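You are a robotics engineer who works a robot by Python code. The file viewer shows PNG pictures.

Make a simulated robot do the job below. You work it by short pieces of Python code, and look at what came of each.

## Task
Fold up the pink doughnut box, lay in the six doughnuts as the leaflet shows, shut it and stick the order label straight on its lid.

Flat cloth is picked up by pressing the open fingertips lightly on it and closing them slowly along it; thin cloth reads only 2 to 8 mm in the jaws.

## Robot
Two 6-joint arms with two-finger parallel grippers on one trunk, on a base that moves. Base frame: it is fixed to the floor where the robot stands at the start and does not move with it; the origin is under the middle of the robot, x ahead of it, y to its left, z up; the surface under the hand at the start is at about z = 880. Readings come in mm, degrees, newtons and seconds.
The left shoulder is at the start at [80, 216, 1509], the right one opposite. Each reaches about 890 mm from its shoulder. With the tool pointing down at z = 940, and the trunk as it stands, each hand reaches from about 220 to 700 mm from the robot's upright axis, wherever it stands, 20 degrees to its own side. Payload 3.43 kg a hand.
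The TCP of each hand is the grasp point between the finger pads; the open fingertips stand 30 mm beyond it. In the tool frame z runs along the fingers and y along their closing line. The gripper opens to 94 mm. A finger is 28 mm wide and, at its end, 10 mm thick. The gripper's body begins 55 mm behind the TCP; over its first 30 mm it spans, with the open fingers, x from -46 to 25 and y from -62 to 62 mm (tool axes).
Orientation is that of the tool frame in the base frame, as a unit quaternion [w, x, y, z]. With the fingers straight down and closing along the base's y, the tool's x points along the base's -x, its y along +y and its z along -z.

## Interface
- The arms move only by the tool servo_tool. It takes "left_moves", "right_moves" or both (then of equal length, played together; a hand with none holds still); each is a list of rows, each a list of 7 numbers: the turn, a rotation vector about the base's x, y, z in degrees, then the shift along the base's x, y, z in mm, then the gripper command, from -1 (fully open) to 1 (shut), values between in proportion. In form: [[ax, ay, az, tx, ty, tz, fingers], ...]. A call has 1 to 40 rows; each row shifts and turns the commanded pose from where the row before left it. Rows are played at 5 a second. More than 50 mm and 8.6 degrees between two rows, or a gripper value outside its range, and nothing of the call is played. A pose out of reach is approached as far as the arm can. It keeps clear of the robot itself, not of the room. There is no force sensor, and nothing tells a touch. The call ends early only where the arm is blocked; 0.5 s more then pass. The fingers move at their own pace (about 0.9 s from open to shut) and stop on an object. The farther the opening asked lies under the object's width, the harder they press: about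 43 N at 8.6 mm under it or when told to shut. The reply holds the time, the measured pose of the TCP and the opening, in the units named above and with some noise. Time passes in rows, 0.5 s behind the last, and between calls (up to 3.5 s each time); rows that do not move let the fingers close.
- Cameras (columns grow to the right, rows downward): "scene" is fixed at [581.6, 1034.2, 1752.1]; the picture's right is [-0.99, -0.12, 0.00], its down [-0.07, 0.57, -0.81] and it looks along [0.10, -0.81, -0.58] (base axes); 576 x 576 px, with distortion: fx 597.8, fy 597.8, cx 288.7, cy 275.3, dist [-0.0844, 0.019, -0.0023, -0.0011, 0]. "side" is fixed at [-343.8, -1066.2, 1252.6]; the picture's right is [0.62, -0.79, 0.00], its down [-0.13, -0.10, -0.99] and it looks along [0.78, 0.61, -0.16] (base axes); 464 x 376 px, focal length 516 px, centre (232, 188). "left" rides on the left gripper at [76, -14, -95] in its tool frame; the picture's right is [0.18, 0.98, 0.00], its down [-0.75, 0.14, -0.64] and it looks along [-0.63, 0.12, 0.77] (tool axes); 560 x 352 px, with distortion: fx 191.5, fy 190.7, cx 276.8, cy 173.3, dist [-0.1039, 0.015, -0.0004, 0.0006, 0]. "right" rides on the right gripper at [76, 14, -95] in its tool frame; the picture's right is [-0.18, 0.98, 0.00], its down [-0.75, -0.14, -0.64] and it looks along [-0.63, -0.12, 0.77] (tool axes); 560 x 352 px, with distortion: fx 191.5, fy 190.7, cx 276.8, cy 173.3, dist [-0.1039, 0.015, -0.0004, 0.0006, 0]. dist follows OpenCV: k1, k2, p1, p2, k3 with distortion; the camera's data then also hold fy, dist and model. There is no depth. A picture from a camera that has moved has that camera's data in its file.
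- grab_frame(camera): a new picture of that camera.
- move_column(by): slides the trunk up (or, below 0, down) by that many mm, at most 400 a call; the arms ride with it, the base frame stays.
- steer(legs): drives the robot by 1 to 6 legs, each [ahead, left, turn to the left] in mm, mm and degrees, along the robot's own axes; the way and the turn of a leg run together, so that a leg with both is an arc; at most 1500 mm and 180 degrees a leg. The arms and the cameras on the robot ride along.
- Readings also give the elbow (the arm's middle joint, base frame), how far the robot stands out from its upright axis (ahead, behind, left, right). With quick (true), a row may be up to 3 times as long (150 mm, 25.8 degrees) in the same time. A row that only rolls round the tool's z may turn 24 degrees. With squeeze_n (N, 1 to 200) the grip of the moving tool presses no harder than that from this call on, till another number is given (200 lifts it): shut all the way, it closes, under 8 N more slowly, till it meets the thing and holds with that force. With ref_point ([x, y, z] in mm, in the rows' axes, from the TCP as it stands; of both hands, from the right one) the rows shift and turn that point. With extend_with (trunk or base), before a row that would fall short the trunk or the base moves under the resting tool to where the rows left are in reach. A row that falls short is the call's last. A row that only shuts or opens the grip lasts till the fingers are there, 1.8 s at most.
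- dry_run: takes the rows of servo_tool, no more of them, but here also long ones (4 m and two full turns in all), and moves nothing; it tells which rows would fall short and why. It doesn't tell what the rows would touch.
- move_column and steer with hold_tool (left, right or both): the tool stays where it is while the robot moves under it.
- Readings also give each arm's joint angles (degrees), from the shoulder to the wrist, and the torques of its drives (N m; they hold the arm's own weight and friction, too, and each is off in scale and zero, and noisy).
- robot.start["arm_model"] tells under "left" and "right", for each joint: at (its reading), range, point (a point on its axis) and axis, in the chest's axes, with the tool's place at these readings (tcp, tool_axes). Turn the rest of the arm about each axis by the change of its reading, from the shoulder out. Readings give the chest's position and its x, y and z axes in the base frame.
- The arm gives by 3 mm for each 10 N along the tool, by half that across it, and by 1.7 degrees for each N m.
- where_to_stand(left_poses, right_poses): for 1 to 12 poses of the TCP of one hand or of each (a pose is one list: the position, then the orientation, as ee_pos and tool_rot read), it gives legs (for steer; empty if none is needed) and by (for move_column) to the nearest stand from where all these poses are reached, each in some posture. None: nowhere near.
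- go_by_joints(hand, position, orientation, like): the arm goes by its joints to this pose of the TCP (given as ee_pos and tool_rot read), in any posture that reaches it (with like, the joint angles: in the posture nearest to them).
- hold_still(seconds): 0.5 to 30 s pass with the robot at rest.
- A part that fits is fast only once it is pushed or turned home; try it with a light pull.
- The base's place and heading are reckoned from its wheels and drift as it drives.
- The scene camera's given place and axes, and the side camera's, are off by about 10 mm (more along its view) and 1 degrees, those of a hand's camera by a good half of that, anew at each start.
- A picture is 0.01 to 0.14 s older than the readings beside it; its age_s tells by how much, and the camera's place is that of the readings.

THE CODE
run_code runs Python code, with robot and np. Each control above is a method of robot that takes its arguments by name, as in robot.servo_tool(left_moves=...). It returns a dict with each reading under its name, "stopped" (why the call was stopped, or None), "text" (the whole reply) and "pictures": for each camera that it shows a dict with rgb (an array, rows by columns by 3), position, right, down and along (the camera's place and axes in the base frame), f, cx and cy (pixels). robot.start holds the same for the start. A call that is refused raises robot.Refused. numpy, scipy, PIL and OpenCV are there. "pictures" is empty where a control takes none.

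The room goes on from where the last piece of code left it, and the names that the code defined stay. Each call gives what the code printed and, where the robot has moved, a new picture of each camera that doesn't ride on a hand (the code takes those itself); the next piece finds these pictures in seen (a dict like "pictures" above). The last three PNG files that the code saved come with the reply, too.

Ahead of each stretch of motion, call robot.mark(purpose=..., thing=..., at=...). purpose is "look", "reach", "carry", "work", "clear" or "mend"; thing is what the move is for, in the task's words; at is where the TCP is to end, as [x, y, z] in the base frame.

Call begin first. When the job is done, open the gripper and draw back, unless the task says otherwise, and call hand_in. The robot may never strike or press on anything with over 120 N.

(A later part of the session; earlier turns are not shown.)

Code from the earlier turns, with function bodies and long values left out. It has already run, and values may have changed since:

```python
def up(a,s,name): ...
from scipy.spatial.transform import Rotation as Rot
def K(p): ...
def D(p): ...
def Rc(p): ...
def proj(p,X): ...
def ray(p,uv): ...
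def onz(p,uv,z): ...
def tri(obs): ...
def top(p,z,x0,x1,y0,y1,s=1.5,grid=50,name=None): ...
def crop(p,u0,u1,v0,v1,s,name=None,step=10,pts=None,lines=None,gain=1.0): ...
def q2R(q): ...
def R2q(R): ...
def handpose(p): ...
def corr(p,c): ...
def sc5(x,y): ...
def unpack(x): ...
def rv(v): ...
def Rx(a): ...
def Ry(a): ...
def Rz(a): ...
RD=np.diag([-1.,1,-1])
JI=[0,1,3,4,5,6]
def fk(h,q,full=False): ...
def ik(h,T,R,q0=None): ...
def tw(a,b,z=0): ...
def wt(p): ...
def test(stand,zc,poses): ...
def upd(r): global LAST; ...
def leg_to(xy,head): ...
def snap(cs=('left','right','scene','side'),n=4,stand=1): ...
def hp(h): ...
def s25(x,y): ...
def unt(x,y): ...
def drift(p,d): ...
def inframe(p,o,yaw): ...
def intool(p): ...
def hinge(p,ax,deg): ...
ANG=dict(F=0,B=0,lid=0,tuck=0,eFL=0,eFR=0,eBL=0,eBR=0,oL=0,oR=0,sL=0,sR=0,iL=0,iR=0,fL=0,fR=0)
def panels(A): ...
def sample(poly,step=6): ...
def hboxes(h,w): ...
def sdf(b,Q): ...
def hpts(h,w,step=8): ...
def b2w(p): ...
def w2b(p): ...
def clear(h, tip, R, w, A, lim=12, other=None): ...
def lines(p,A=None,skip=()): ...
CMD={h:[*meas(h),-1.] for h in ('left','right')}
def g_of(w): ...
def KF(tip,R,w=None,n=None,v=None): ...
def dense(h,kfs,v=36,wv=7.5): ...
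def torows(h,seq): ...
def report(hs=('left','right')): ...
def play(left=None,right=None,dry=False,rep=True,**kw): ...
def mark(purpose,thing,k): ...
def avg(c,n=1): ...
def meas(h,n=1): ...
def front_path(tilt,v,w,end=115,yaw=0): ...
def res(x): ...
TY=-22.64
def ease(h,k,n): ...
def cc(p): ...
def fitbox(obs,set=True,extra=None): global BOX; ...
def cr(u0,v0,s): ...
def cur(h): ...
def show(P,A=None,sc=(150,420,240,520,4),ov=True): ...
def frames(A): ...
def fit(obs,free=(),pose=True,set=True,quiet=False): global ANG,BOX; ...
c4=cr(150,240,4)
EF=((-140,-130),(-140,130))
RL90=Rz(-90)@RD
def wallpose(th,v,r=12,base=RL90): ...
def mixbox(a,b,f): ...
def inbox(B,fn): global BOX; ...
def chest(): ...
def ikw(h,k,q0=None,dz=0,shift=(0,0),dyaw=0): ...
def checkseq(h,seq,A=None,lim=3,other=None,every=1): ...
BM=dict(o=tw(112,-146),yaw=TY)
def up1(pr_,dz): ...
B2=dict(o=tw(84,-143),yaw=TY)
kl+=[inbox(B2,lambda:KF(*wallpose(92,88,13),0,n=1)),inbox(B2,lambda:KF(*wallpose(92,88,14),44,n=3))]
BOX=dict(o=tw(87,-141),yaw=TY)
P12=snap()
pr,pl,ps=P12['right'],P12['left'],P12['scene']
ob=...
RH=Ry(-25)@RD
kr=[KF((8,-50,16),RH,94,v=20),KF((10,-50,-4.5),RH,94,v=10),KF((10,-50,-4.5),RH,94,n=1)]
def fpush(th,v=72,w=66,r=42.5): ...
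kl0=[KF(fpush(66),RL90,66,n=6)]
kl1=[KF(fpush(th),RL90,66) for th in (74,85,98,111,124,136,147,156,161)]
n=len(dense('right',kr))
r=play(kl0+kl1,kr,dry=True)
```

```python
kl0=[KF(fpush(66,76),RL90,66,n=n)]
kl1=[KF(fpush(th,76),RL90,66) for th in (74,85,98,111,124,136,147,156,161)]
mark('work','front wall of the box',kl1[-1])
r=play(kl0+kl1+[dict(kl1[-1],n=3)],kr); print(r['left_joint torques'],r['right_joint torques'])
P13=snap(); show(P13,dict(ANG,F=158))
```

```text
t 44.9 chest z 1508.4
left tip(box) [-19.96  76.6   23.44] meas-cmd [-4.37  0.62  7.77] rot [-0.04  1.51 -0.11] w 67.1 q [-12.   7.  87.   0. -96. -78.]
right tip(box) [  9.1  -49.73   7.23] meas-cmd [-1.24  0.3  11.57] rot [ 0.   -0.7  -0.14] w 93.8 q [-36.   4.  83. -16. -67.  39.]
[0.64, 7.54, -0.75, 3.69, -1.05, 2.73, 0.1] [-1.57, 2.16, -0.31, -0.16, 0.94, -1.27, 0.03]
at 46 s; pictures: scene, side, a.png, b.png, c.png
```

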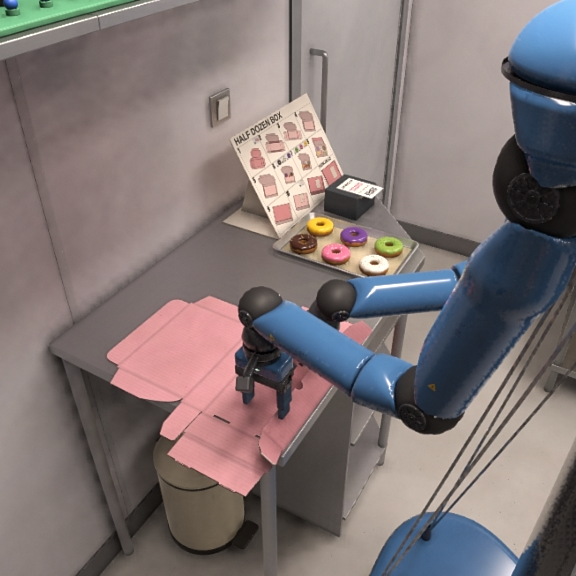

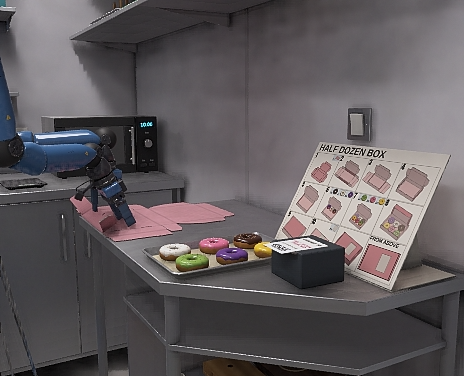

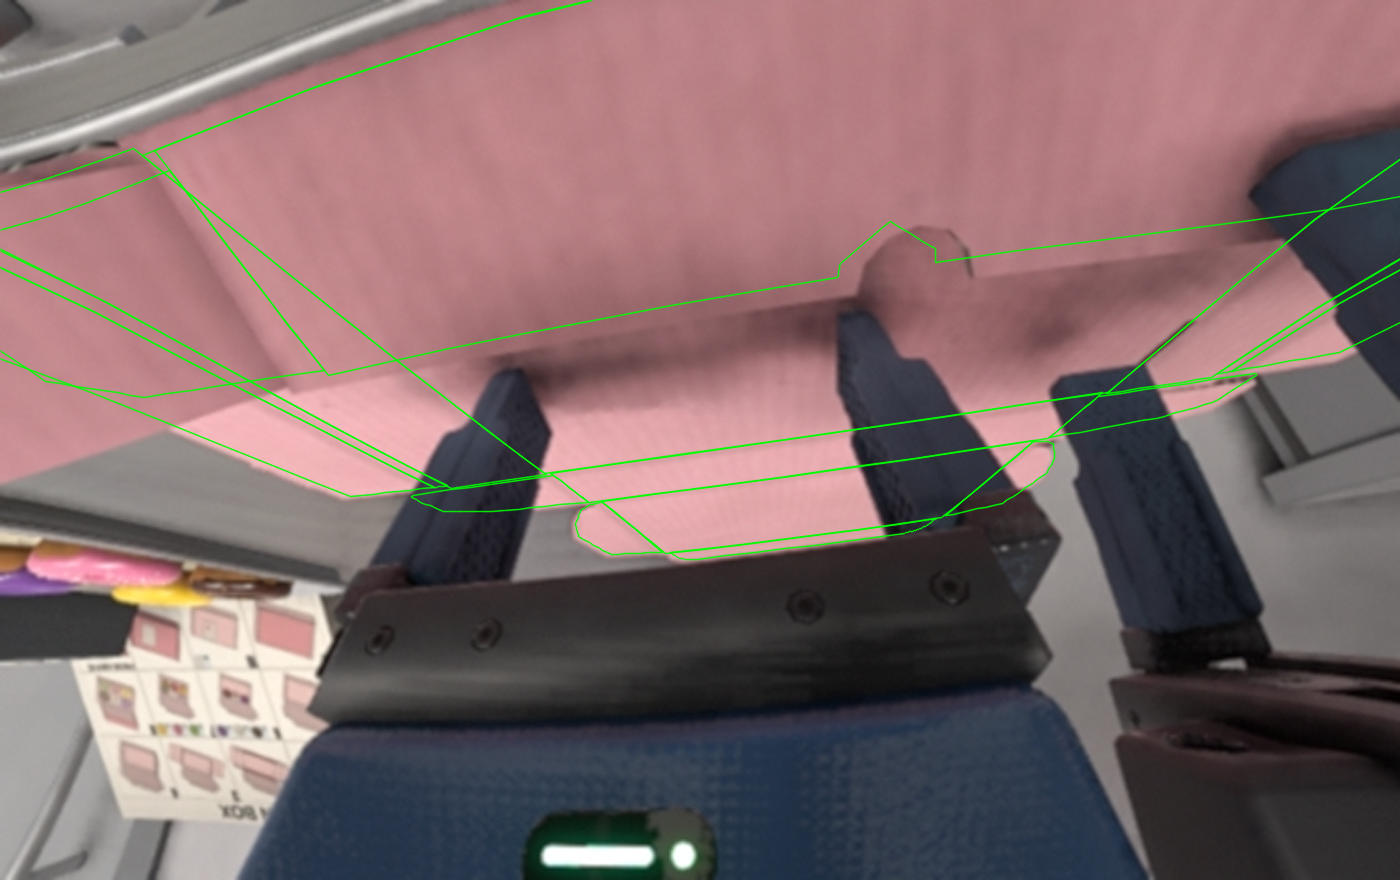

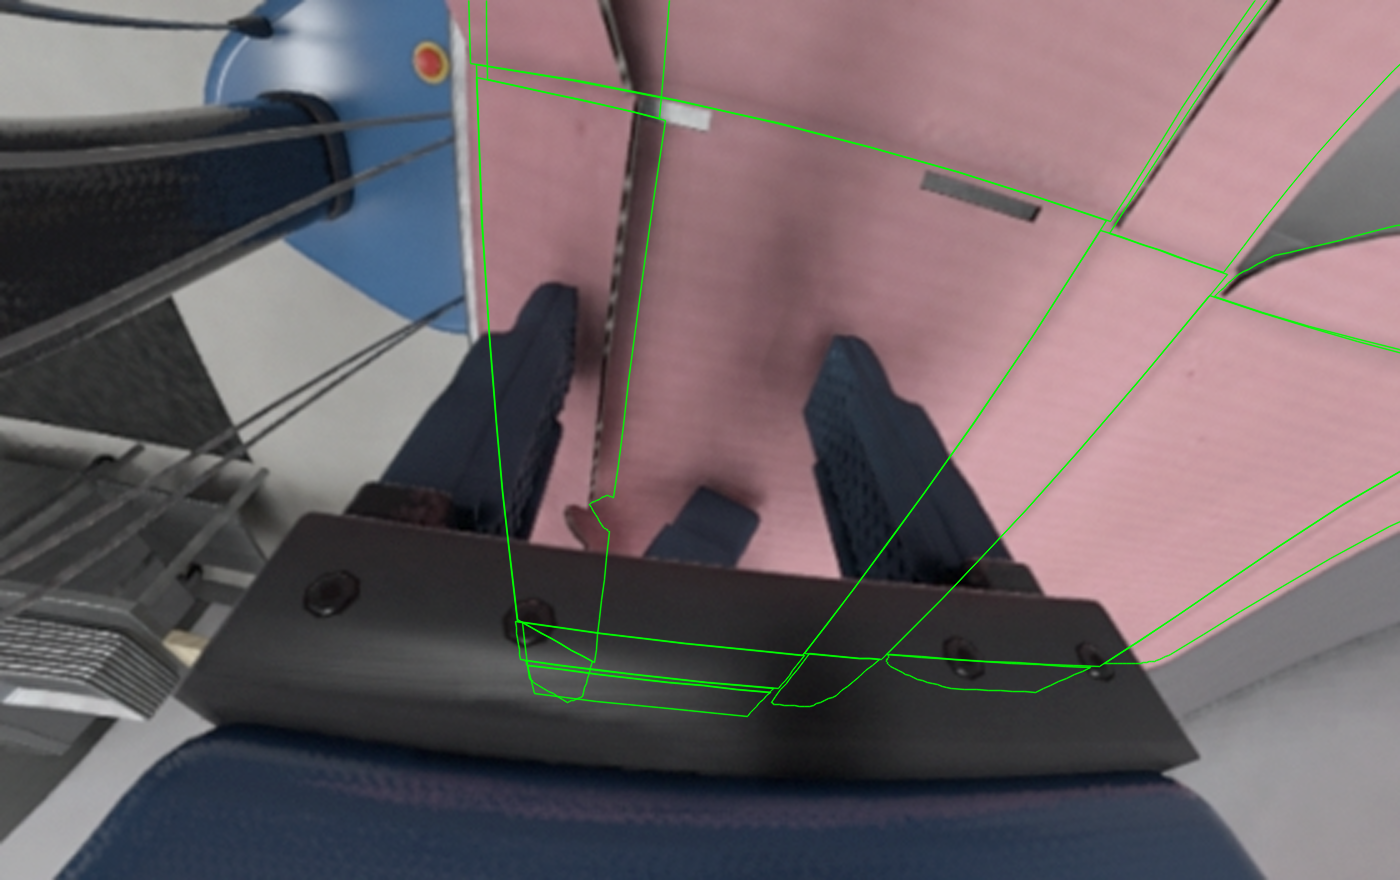

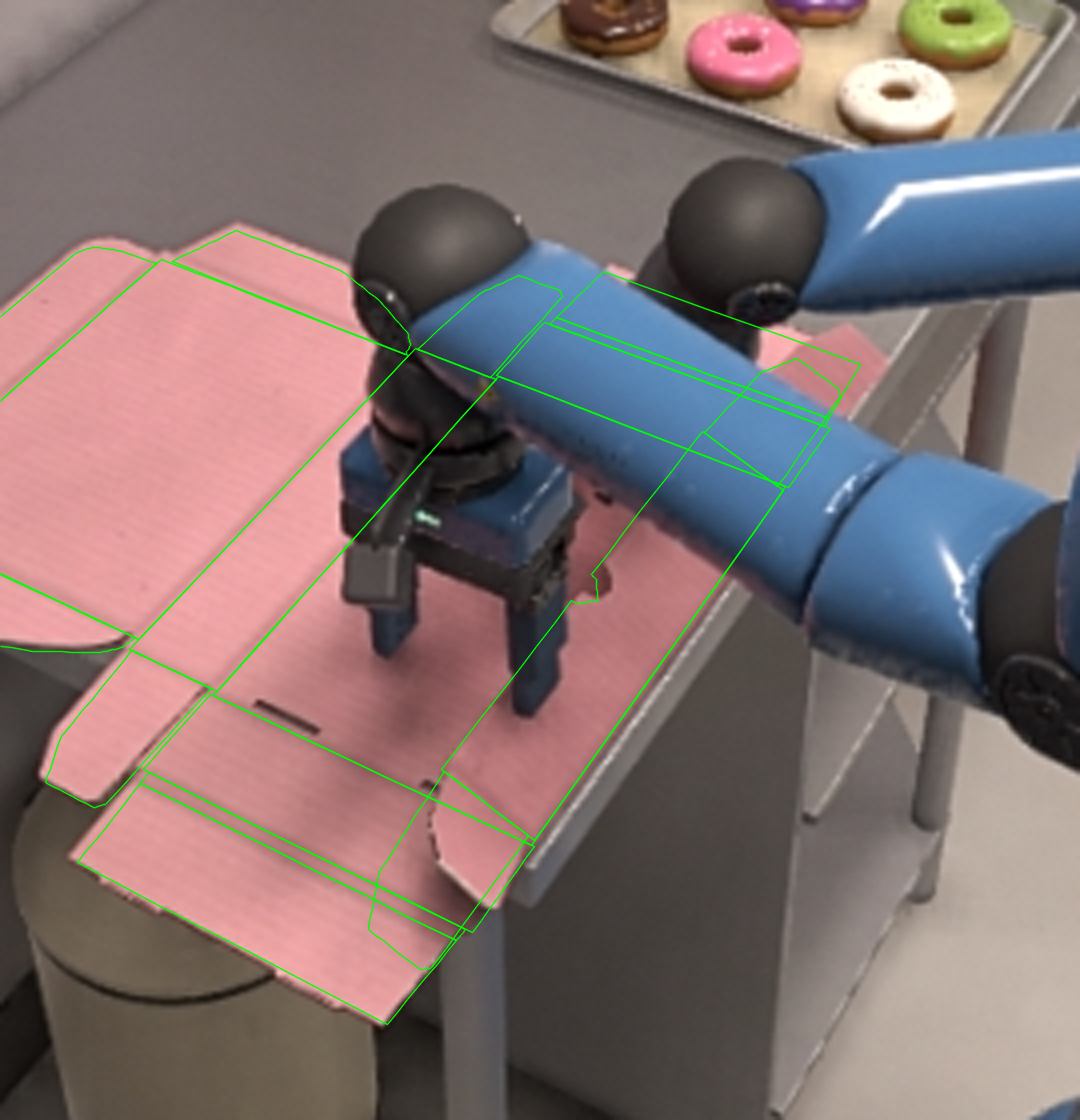

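```python
pr,pl,ps=P13['right'],P13['left'],P13['scene']
ob=[(pl,'base',n,s25(*uv)) for n,uv in {'sLFb':(711,121),'sLBf':(922,179),'sLBb':(1037,213)}.items()]
ob+=[(ps,'base',n,c4(*uv)) for n,uv in {'sLBb':(254,702),'sLBf':(320,732),'sLFb':(423,782),'iLB':(68,856),'iLF':(383,1023),'bBL':(206,688)}.items()]
ob+=[(pl,'F',EF,s25(627,190)),(pl,'F',EF,s25(603,390)),(pr,'F',EF,s25(600,338)),(pr,'F',EF,s25(1100,262))]
ob+=[(ps,'eFL',(-123,215),c4(437,861)),(ps,'eFL',(-93,213),c4(490,905))]
ANG.update(F=148,eFL=-25); fit(ob,['F','eFL'])
kl=[KF(fpush(th,76),RL90,66) for th in (147,132,117,102,88,76)]
mark('clear','front wall of the box',kl[-1])
r=play(kl,None)
ANG.update(F=85,eFL=-5); P14=snap(); show(P14)
```

```text
box table frame [  94.51 -141.28] -0.4 {'F': 145.3, 'eFL': -35.6} sd [0.5 0.5 0.3 0.9 2. ]
  res [ 0.9  0.8  0.6 -0.  -0.8  0.5  0.6  1.2 -0.4  1.2 -0.2  1.3  1.2  1.1 -0.7  0.7  0.8  0.7 -0.6 -0.7  0.5 -0.   1.4  1.3  1.1  2.4]
t 48.7 chest z 1509.2
left tip(box) [-68.47  78.81  40.54] meas-cmd [ 0.12  2.73 -0.4 ] rot [ 0.16 -0.21  0.24] w 66.0 q [-14.  -2. 101.  -0. -99. -77.]
right tip(box) [ 10.22 -50.36   6.68] meas-cmd [-1.21  0.86 11.1 ] rot [-0.03 -0.35 -0.06] w 93.8 q [-36.   4.  84. -16. -68.  39.]
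at 49 s; pictures: scene, side, a.png, b.png, c.png
```

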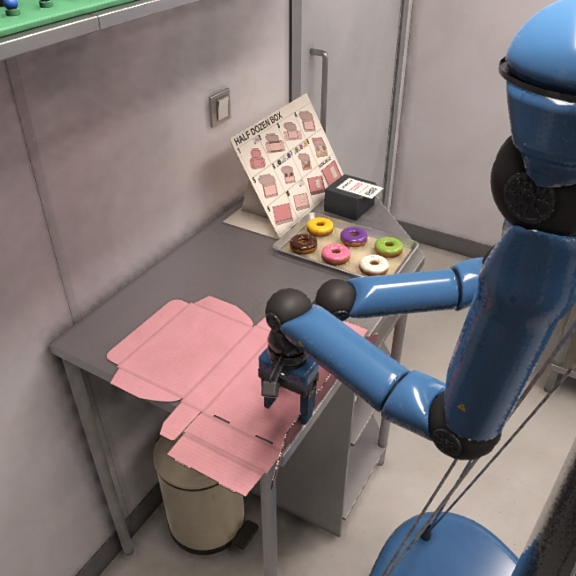

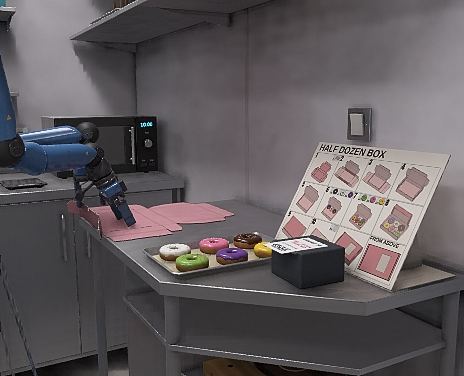

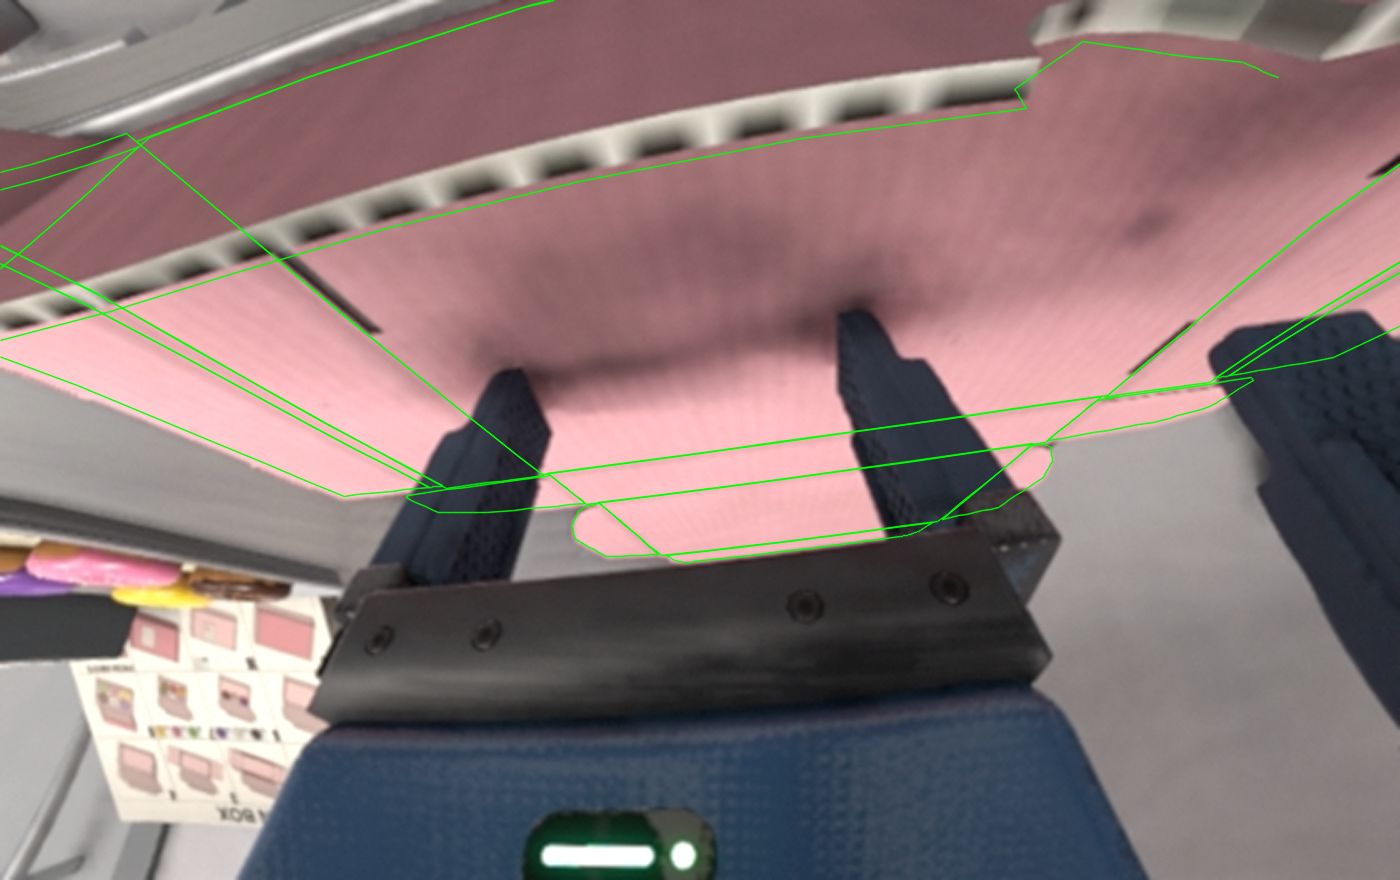

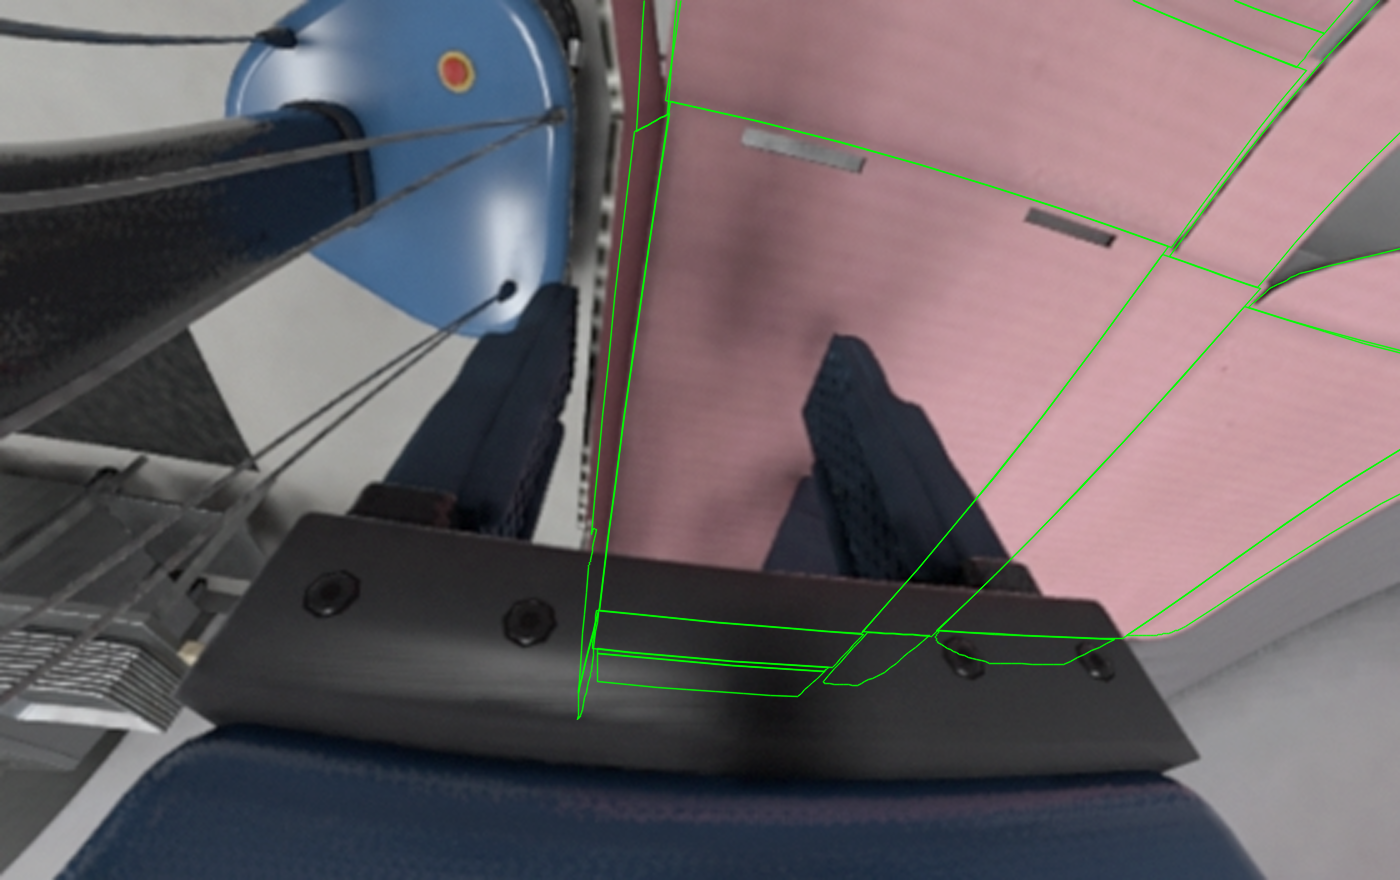

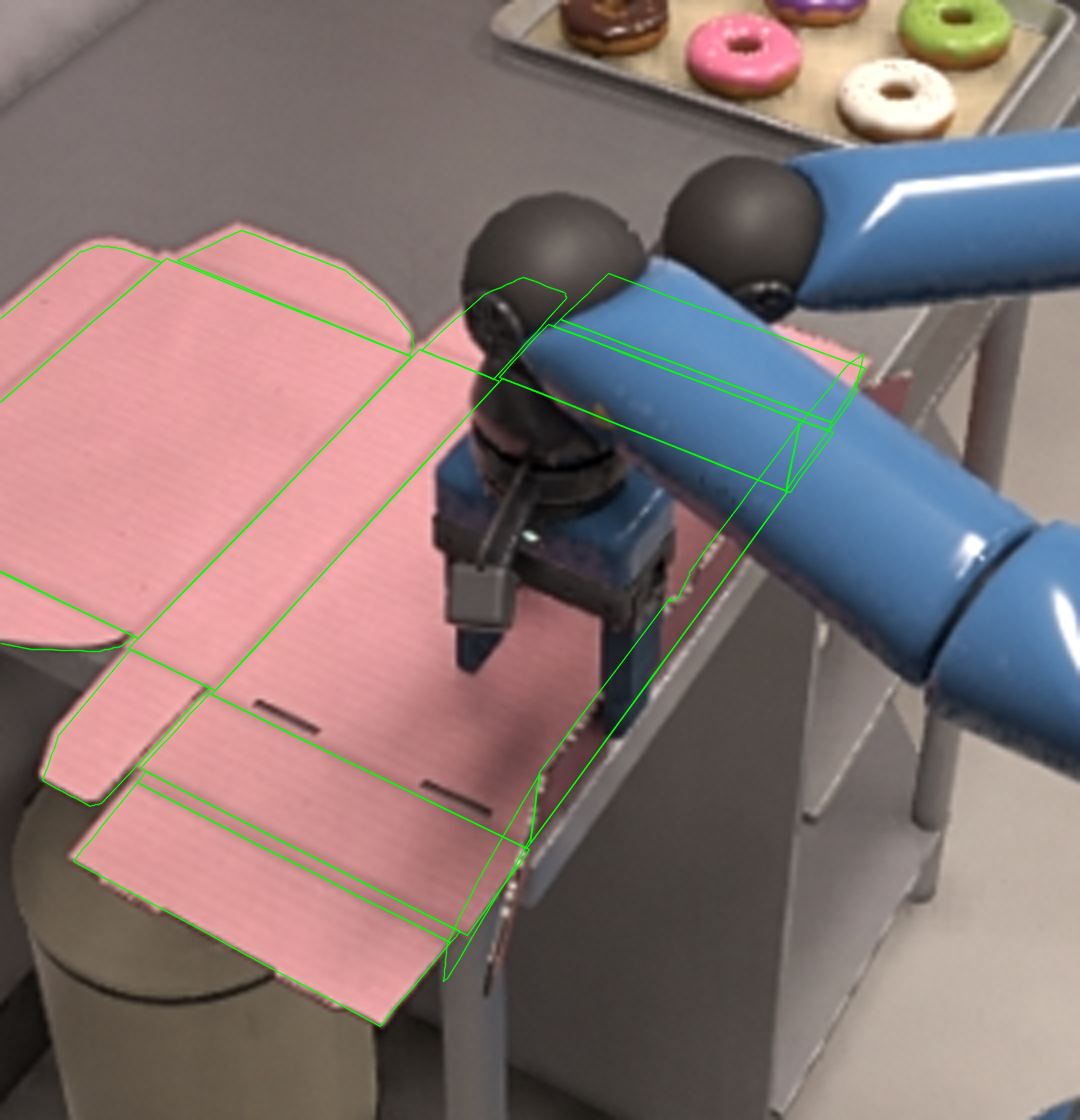

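```python
pr,pl,ps=P14['right'],P14['left'],P14['scene']
ob=[(pl,'base',n,s25(*uv)) for n,uv in {'sLFf':(742,136),'sLFb':(864,165),'sLBf':(1027,215),'sLBb':(1113,241)}.items()]
ob+=[(ps,'base',n,c4(*uv)) for n,uv in {'sLBb':(254,702),'sLBf':(320,732),'sLFb':(422,782),'iLB':(68,856),'iLF':(381,1023),'bBL':(206,688)}.items()]
ob+=[(pl,'F',EF,s25(606,200)),(pl,'F',EF,s25(590,400)),(pr,'F',EF,s25(420,198)),(pr,'F',EF,s25(800,110))]
ob+=[(ps,'eFL',(-93,213),c4(486,994)),(ps,'eFL',((-138,135),(-134,190)),c4(510,900))]
ANG.update(F=82,eFL=-20); fit(ob,['F','eFL']); ANG['eFR']=ANG['eFL']
def earB(th,r=30,vt=192,sg=1,gam=0,eps=0):
    t=np.radians(th); e2=np.array([np.cos(t),0,np.sin(t)]); n=np.array([-np.sin(t),0,np.cos(t)]); e=np.radians(eps); g=np.radians(gam)
    e1=np.cos(e)*np.array([0,1.,0])+np.sin(e)*n
    z=-(np.cos(g)*e1+np.sin(g)*e2); x=sg*(np.cos(g)*e2-np.sin(g)*e1); R=np.c_[x,np.cross(z,x),z]
    return np.array([87.5,130,.4])+r*e2+(vt-130)*e1,R
for dz,shift in [(-250,(0,0)),(-300,(0,0)),(-350,(0,0)),(-250,(50,100)),(-220,(80,120))]:
    for sg in (1,-1):
        q=None; o=[]
        for th in (0,45,90,120,150):
            q,e=ikw('left',KF(*earB(th,sg=sg)),q if q is not None else [25,20,0,60,70,-100,-60*sg],dz,shift); o.append((q[JI].round().astype(int).tolist(),round(e)))
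        print(dz,shift,sg,o)
```

```text
box table frame [  96.21 -141.11] 0.22 {'F': 80.7, 'eFL': -16.6} sd [0.7 0.6 0.2 0.9 1.1]
  res [ 2.2  1.8 -0.   1.2  0.  -0.6 -0.4 -0.3  0.2  1.4 -0.6  1.3 -0.1  1.1  1.2  1.8  0.5  0.6  0.4  1.  -0.8 -1.   0.4  0.1 -0.2  0.1  0.2]
-250 (0, 0) 1 [([28, 32, 55, 84, -110, -172], 56), ([29, 24, 82, 85, -107, -172], 147), ([29, 19, 103, 82, -106, -172], 251), ([28, 16, 117, 75, -104, -172], 325), ([30, 29, 56, -93, 115, -155], 17)]
-250 (0, 0) -1 [([28, 51, 13, 77, -112, -29], 9), ([28, 45, 29, 82, -115, -63], 6), ([29, 34, 49, 87, -115, -97], 12), ([30, 31, 55, 88, -115, -125], 15), ([30, 29, 57, 87, -115, -155], 17)]
-300 (0, 0) 1 [([28, 35, 56, 88, -113, -172], 34), ([29, 27, 83, 90, -109, -172], 126), ([30, 23, 104, 88, -109, -172], 230), ([30, 22, 117, 84, -110, -172], 304), ([29, 23, 131, 80, -115, -172], 379)]
-300 (0, 0) -1 [([27, 42, 39, 86, -115, -10], 7), ([28, 38, 51, 89, -115, -46], 9), ([29, 33, 61, 92, -115, -85], 13), ([30, 30, 66, 93, -115, -114], 15), ([30, 27, 67, 93, -115, -144], 17)]
-350 (0, 0) 1 [([28, 38, 57, 92, -115, -172], 14), ([29, 30, 84, 94, -111, -172], 106), ([31, 27, 105, 92, -110, -172], 210), ([31, 26, 119, 89, -112, -172], 283), ([30, 27, 133, 84, -115, -172], 357)]
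-350 (0, 0) -1 [([27, 39, 53, 91, -115, 3], 8), ([28, 37, 60, 94, -115, -36], 8), ([29, 33, 69, 97, -115, -76], 10), ([30, 30, 73, 97, -115, -105], 12), ([30, 28, 75, 97, -115, -135], 15)]
-250 (50, 100) 1 [([20, 21, 70, 87, -107, -172], 30), ([20, 15, 95, 84, -105, -172], 128), ([19, 12, 116, 76, -105, -172], 233), ([16, 12, 129, 70, -108, -172], 306), ([15, 15, 141, 68, -115, -172], 380)]
-250 (50, 100) -1 [([20, 25, 60, 88, -110, -5], 0), ([20, 23, 67, 90, -110, -45], 0), ([21, 19, 75, 91, -111, -86], 0), ([22, 16, 77, 92, -112, -116], 0), ([22, 15, 78, 91, -112, -147], 0)]
-220 (80, 120) 1 [([19, 15, 74, 86, -106, -172], 36), ([18, 10, 99, 81, -104, -172], 135), ([16, 7, 120, 72, -105, -172], 241), ([21, 11, 80, -90, 111, -119], 0), ([21, 9, 80, -90, 111, -151], 0)]
-220 (80, 120) -1 [([19, 19, 63, 87, -109, -8], 0), ([19, 17, 71, 89, -109, -48], 0), ([20, 13, 77, 90, -110, -89], 0), ([21, 11, 80, 90, -111, -119], 0), ([21, 9, 80, 90, -111, -151], 0)]
at 49 s; pictures: none, as the robot has not moved
```

```python
for dz,a,b,yw in [(-250,90,-160,12),(-220,85,-165,15),(-250,85,-165,15),(-200,80,-170,18)]:
    Bq=dict(o=tw(a,b),yaw=TY+yw); q=None; o=[]
    for th,vt in ((0,240),(0,192),(45,192),(90,192),(120,192),(155,192)):
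        q,e=ikw('left',inbox(Bq,lambda:KF(*earB(th,vt=vt,sg=-1))),q if q is not None else [25,20,0,60,70,-100,0],dz); o.append((q[JI].round().astype(int).tolist(),round(e)))
    print(dz,a,b,yw,o, 'tip b',inbox(Bq,lambda:wt(b2w([103,192,0])))[:2],inbox(Bq,lambda:wt(b2w([-87,133,0])))[:2])
for dz in (0,-220,-250):
    for tipp,t in (((60,-290,90),45),((100,-290,80),45),((20,-290,70),50)):
        q,e=ikw('right',KF(tipp,Ry(-t)@RD),None,dz); print(dz,tipp,q[JI].round(),round(e))
```

```text
-250 90 -160 12 [([37, 29, 53, 86, -115, -9], 0), ([32, 25, 59, 88, -110, -6], 0), ([32, 23, 67, 90, -111, -45], 0), ([33, 19, 74, 91, -112, -86], 0), ([34, 17, 77, 92, -112, -116], 0), ([34, 15, 77, 91, -113, -153], 0)] tip b [150.83  49.22] [-22.75 -47.99]
-220 85 -165 15 [([39, 25, 54, 85, -114, -12], 0), ([33, 21, 60, 87, -108, -9], 0), ([34, 19, 68, 89, -109, -49], 0), ([35, 15, 75, 90, -110, -90], 0), ([35, 12, 78, 90, -111, -120], 0), ([36, 11, 77, 89, -111, -157], 0)] tip b [134.8   47.12] [-33.46 -59.05]
-250 85 -165 15 [([39, 23, 62, 88, -114, -5], 0), ([33, 20, 67, 89, -109, -3], 0), ([34, 18, 74, 91, -109, -43], 0), ([35, 14, 81, 92, -110, -84], 0), ([35, 12, 83, 92, -110, -114], 0), ([36, 10, 83, 91, -111, -151], 0)] tip b [134.8   47.12] [-33.46 -59.05]
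-200 80 -170 18 [([40, 20, 58, 85, -112, -13], 0), ([35, 17, 63, 87, -107, -11], 0), ([35, 14, 70, 88, -107, -50], 0), ([36, 11, 77, 89, -108, -92], 0), ([37, 8, 79, 89, -109, -122], 0), ([37, 7, 79, 88, -109, -159], 0)] tip b [118.63  44.43] [-43.84 -70.39]
0 (60, -290, 90) [  3. -10. 105.   3. -50.  -4.] 0
0 (100, -290, 80) [  3.  -3.  97.   3. -48.  -4.] 0
0 (20, -290, 70) [  4. -18. 105.   5. -38.  -6.] 0
-220 (60, -290, 90) [  3.   2. 135.   2. -92.  -2.] 0
-220 (100, -290, 80) [  3.   7. 127.   2. -89.  -2.] 0
-220 (20, -290, 70) [  4. -10. 140.   3. -80.  -3.] 0
-250 (60, -290, 90) [  3.   6. 137.   2. -99.  -2.] 0
-250 (100, -290, 80) [  3.  10. 129.   2. -95.  -2.] 0
-250 (20, -290, 70) [  4.  -6. 143.   3. -87.  -3.] 0
at 49 s; pictures: none, as the robot has not moved
```

```python
B1=dict(BOX); B2=dict(o=tw(90,-163),yaw=TY+13)
tipR,RR,_=cur('right')
kr=[KF(tipR,RR,94,n=2)]+[inbox(mixbox(B1,B2,f),lambda:KF(tipR,RR,94)) for f in (.12,.4,.7,.93,1.02,1.02)]
kr+=[inbox(B2,lambda:KF(tipR+[0,0,35],RR,94,v=20)),inbox(B2,lambda:KF((30,-130,85),Ry(-33)@RD,94)),inbox(B2,lambda:KF((70,-295,90),Ry(-45)@RD,94))]
DZ=-230
tipL,RLc,_=cur('left')
pp,Rp=earB(0,r=32,vt=240,sg=-1)
kl=[KF(tipL+[0,5,45],RLc,60,v=25),inbox(B2,lambda:KF(pp+[0,0,-DZ],Rp,40))]
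sl_=dense('left',kl,v=40,wv=8.3); sr_=dense('right',kr)
r=play(sl_,sr_,dry=True)
q=None
for T_,R_,g in sl_[::3]:
    q,e=ikw('left',dict(T=T_,R=R_),q); print(q[JI].round(),round(e))
```

```text
18 rows; left hand would fall short: row 5, 6, 7, 8, 9, 10, 11, 12, 13, 14, 15, 16, 17, 18 (row 5: joint 5 at its end (1 is at the shoulder); short by 14.0 mm and 6.0 degrees; another posture of the arm reaches the last pose; with extend_with the robot looks for a place from which the rows are in reach)
[ -13.   -2.  105.    0. -103.  -77.] 0
[  -2.    4.  104.   12. -114.  -74.] 0
[  11.   10.   95.   30. -115.  -64.] 24
[  21.   17.   81.   47. -115.  -51.] 35
[  29.   23.   67.   63. -115.  -37.] 31
[  34.   27.   55.   76. -115.  -22.] 14
at 49 s; pictures: scene, side
```

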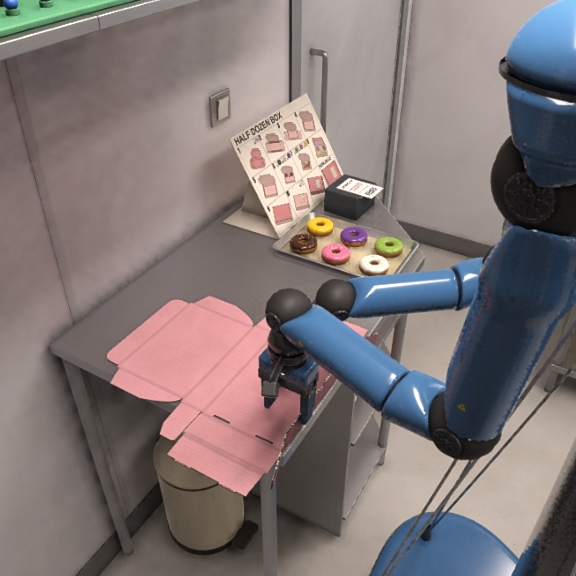

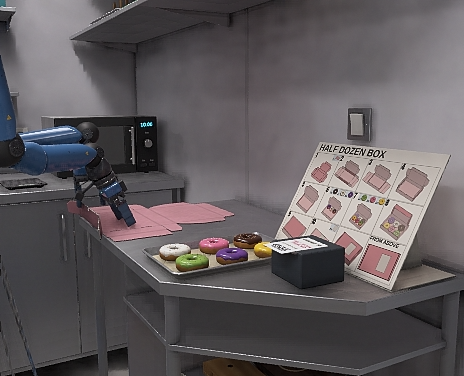

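```python
def jseq(h,k0,k1,q0=None,q1=None,n=None,ease_=True,vmax=40,wmax=8.3):
    "joint-space path between two key frames (k0 None: from the commanded pose)"
    if k0 is None: k0=dict(T=CMD[h][0],R=CMD[h][1],g=CMD[h][2])
    qa,ea=ikw(h,k0,q0); qb,eb=ikw(h,k1,qa if q1 is None else q1)
    if max(ea,eb)>1: print('ik residual',ea,eb)
    c,A=chest(); g0=k0['g']; g1=g0 if k1.get('g') is None else k1['g']
    def at(f):
        T,R=fk(h,qa+(qb-qa)*f); return c+A@T,A@R
    (Ta,Ra),(Tb,Rb)=at(0),at(1)
    da,db=k0['T']-Ta,k1['T']-Tb; ra,rb=[Rot.from_matrix(x@y.T).as_rotvec(degrees=True) for x,y in ((k0['R'],Ra),(k1['R'],Rb))]
    N=n or 2
    while True:
        o=[]; Tp,Rp=k0['T'],k0['R']; ok=True
        for i in range(1,N+1):
            f=i/N
            if ease_: f=.65*f+.35*f*f*(3-2*f)
            T,R=at(f); T=T+da*(1-f)+db*f; R=rv(ra*(1-f)+rb*f)@R; u,_,vt_=np.linalg.svd(R); R=u@vt_
            if np.linalg.norm(T-Tp)>vmax or np.degrees(Rot.from_matrix(R@Rp.T).magnitude())>wmax: ok=False; break
            o.append((T,R,g0+(g1-g0)*i/N)); Tp,Rp=T,R
        if ok: return o
        N+=1
pp,Rp=earB(0,r=32,vt=228,sg=-1)
k0=KF(tipL+[0,5,45],RLc,60,v=25); k1=inbox(B2,lambda:KF(pp+[0,0,-DZ],Rp,40))
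sl_=dense('left',[k0])+jseq('left',k0,k1)
r=play(sl_,sr_,dry=True)
if 'every row' in r['text']:
    mark('reach','back wall of the box',k1)
    BOX=dict(B2); r=play(sl_,sr_)
    P15=snap(); show(P15)
```

```text
21 rows; every row is in reach
t 54.6 chest z 1509.1
left tip(box) [119.41 228.18 231.97] meas-cmd [-0.21  0.18  1.37] rot [-0.38  0.12  0.23] w 39.9 q [  36.   27.   52.   86. -113.  -11.]
right tip(box) [  70.46 -294.08   91.58] meas-cmd [0.56 1.11 1.68] rot [-0.36  0.27 -0.13] w 94.2 q [  9.   2.  94.  19. -54. -27.]
at 55 s; pictures: scene, side, a.png, b.png, c.png
```

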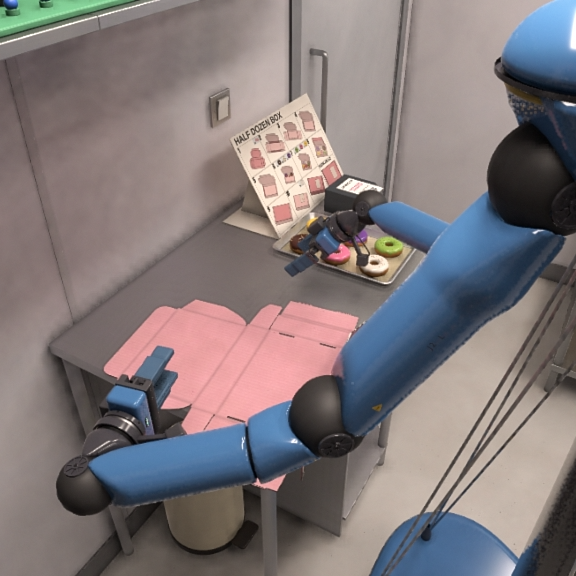

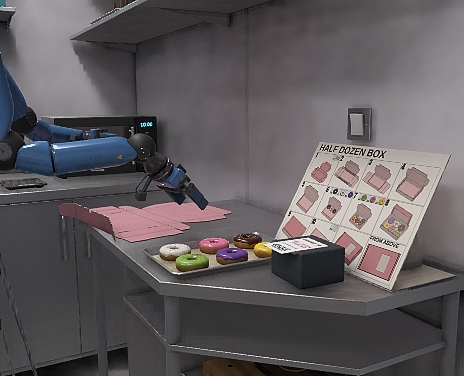

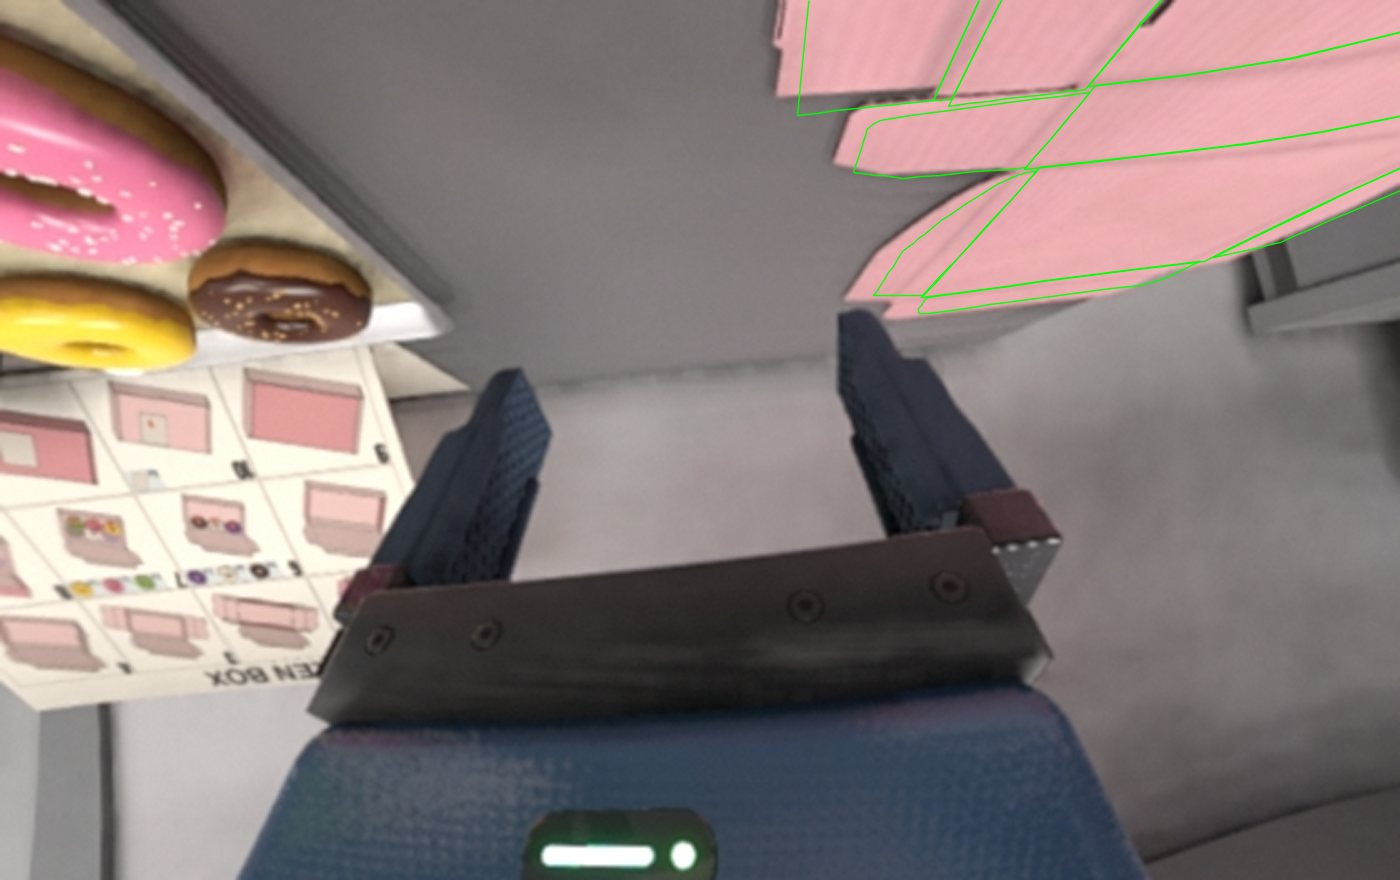

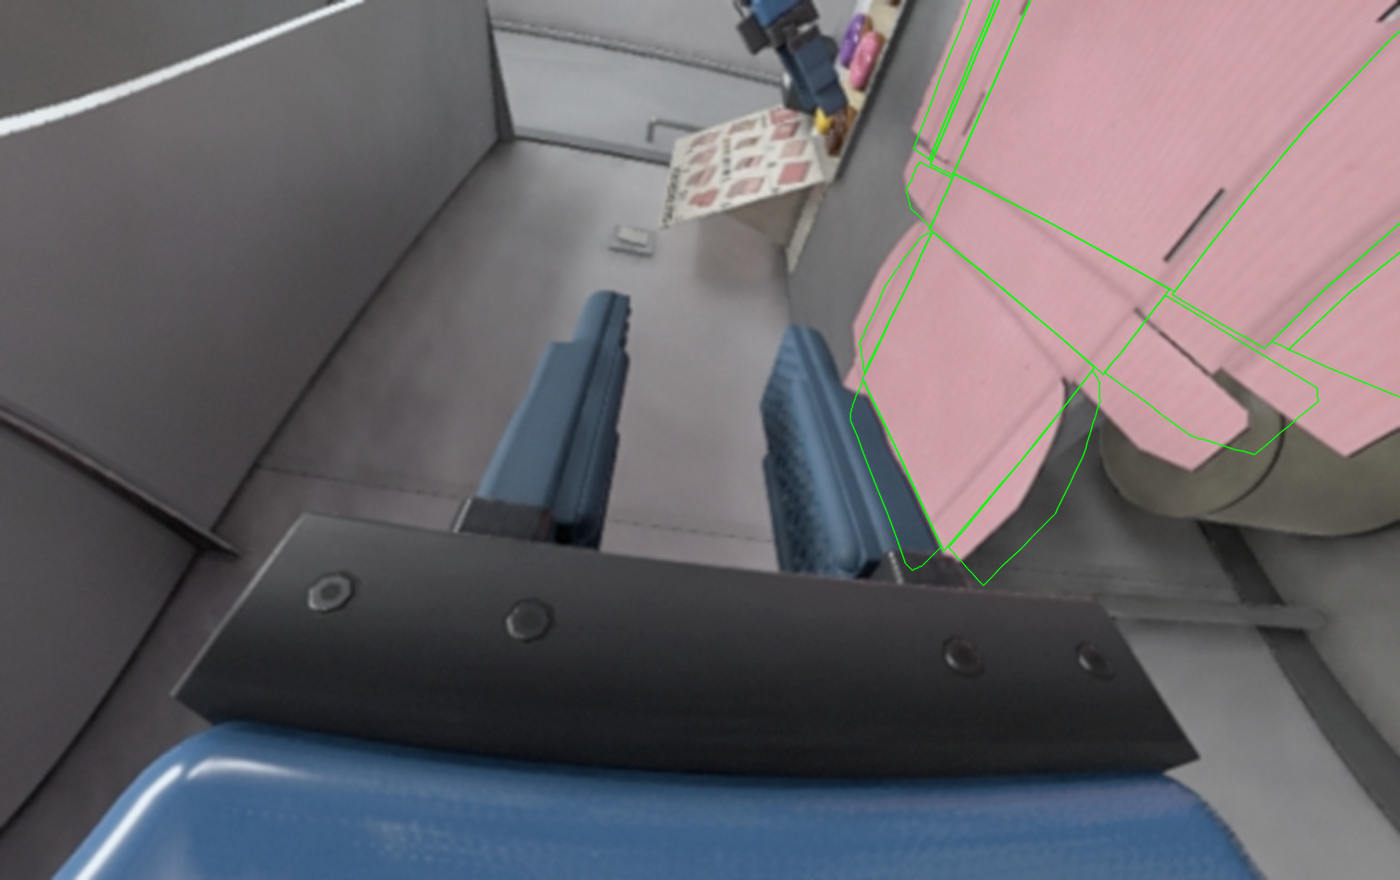

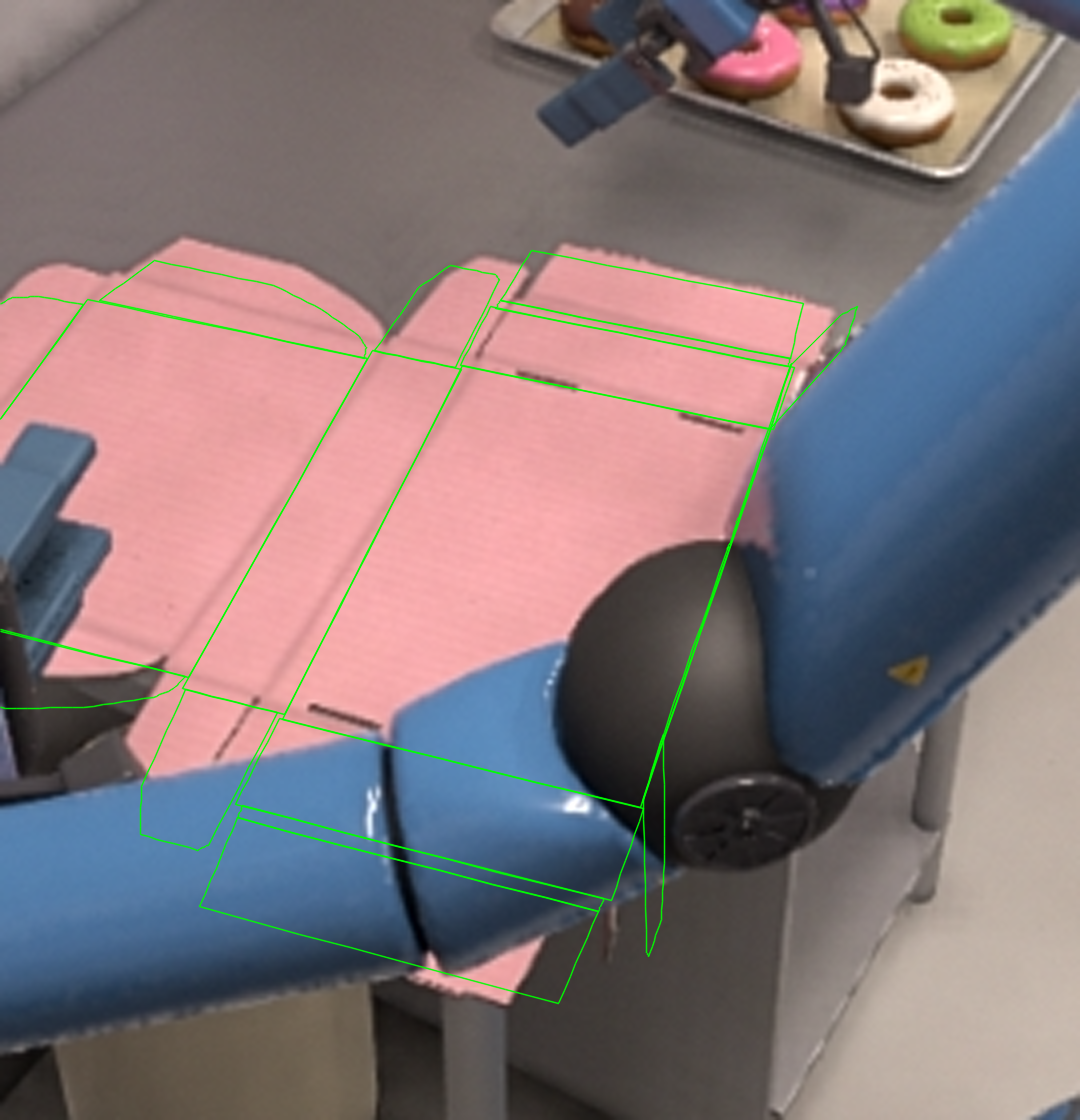

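```python
pr,pl,ps=P15['right'],P15['left'],P15['scene']
ob=[(pl,'base',n,s25(*uv)) for n,uv in {'sLBf':(1222,190),'sLBb':(1166,260),'bBL':(1137,309),'iLB':(1347,457),'sRBf':(982,95),'sRBb':(965,133)}.items()]
ob+=[(pl,'eBL',(123,215),s25(1192,471))]
ob+=[(ps,'base',n,c4(*uv)) for n,uv in {'sLBb':(308,708),'sLBf':(381,726),'sRBb':(516,374),'sRBf':(578,388),'sRFb':(680,415),'sRFf':(744,430),'iLF':(510,1005),'bBL':(258,698),'iRB':(563,243)}.items()]
ob+=[(pr,'base','iRB',s25(777,96)),(pr,'eBR',(123,-215),s25(834,161))]
fit(ob); report()
for gam in (0,-6,-10):
    q=None;o=[]
    for vt in (228,200,175):
        q,e=ikw('left',KF(*earB(0,r=32,vt=vt,sg=-1,gam=gam)),q,DZ); o.append((q[JI].round().astype(int).tolist(),round(e)))
    for th,B in ((45,mixbox(BOX,B2,.6)),(90,B2),(150,B2)):
        q,e=ikw('left',inbox(B,lambda:KF(*earB(th,r=32,vt=175,sg=-1,gam=gam))),q,DZ); o.append((q[JI].round().astype(int).tolist(),round(e)))
    print(gam,o)
```

```text
box table frame [  94.2  -164.56] 8.68 {} sd [0.7 0.6 0.2]
  res [ 1.7  1.6  1.2  1.3  0.3  0.  -0.5 -2.6  2.1  1.   0.7  2.8  1.5 -1.3  0.8 -1.  -0.4 -0.1 -0.7 -0.2 -1.1  0.3 -1.8  0.1 -2.1  0.4 -1.1 -2.3  0.5 -1.  -1.
  0.9 -0.4 -3.2 -0.7 -1.5]
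left tip(box) [ 97.97 238.69 231.97] meas-cmd [-0.22  0.16  1.37] rot [-0.38  0.09  0.23] w 39.9 q [  36.   27.   52.   86. -113.  -11.]
right tip(box) [  88.48 -285.76   91.58] meas-cmd [0.48 1.15 1.68] rot [-0.38  0.24 -0.13] w 94.2 q [  9.   2.  94.  19. -54. -27.]
0 [([33, 35, 39, 83, -114, -18], 0), ([30, 32, 45, 85, -111, -14], 0), ([28, 30, 49, 86, -109, -12], 0), ([30, 22, 64, 89, -109, -48], 0), ([31, 16, 76, 91, -109, -88], 0), ([33, 12, 79, 90, -110, -150], 0)]
-6 [([34, 29, 50, 86, -109, -12], 0), ([31, 26, 54, 87, -107, -10], 0), ([28, 24, 58, 88, -104, -8], 0), ([30, 20, 65, 93, -105, -49], 0), ([31, 17, 70, 95, -109, -91], 0), ([32, 16, 71, 92, -114, -152], 0)]
-10 [([35, 25, 56, 87, -106, -9], 0), ([32, 23, 60, 88, -103, -8], 0), ([29, 21, 63, 89, -101, -7], 0), ([30, 18, 66, 96, -103, -49], 0), ([31, 17, 67, 98, -109, -93], 0), ([31, 17, 68, 93, -115, -154], 7)]
at 55 s; pictures: none, as the robot has not moved
```

```python
pp,Rp=earB(0,r=32,vt=228,sg=-1)
k1=KF(pp+[0,0,-DZ],Rp,40,n=2)
mark('reach','back wall of the box',KF(pp,Rp))
r=play([k1],None,rep=False)
r=upd(robot.move_column(by=DZ,hold_tool='right')); print(r['text'])
CMD['left'][0]=CMD['left'][0]+[0,0,DZ]; report()
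P16=snap(); show(P16)
```

```text
t: 59.7
left_ee_pos: [867.9, 416.5, 881.5]
left_tool_rot: [0.085, -0.084, -0.701, 0.703]
left_gripper_width: 39.9
left_joint angles: [33.2, 35.5, 0.0, 38.2, 82.8, -113.7, -17.7]
left_joint torques: [-0.61, 14.39, -0.5, 5.95, 1.08, -0.33, -0.07]
left_elbow: [626.9, 557.7, 1006.0]
right_ee_pos: [684.2, -102.2, 994.9]
right_tool_rot: [0.382, 0.078, 0.92, -0.034]
right_gripper_width: 94.2
right_joint angles: [9.3, 13.2, 0.0, 122.7, 15.2, -92.8, -15.2]
right_joint torques: [0.03, 11.39, 0.25, 5.65, 0.05, 1.1, 0.05]
right_elbow: [328.3, 51.0, 935.1]
trunk travel left (down, up): [-610.0, 230.0]
robot x, y, heading: [235.8, 341.0, -22.3]
stands out: [626.0, 395.0, 556.0, 346.0]
chest position: [236.9, 345.0, 1280.6]
chest axes: [[0.9254, -0.3791, -0.0002], [0.3791, 0.9254, 0.0], [0.0002, -0.0001, 1.0]]
left tip(box) [119.87 228.32   1.95] meas-cmd [0.31 0.32 1.5 ] rot [-0.09  0.12  0.11] w 39.9 q [  33.   36.   38.   83. -114.  -18.]
right tip(box) [  89.5  -287.08   92.86] meas-cmd [ 1.31 -0.26  2.76] rot [-0.22 -0.28 -0.07] w 94.2 q [  9.  13. 123.  15. -93. -15.]
at 60 s; pictures: scene, side, a.png, b.png, c.png
```

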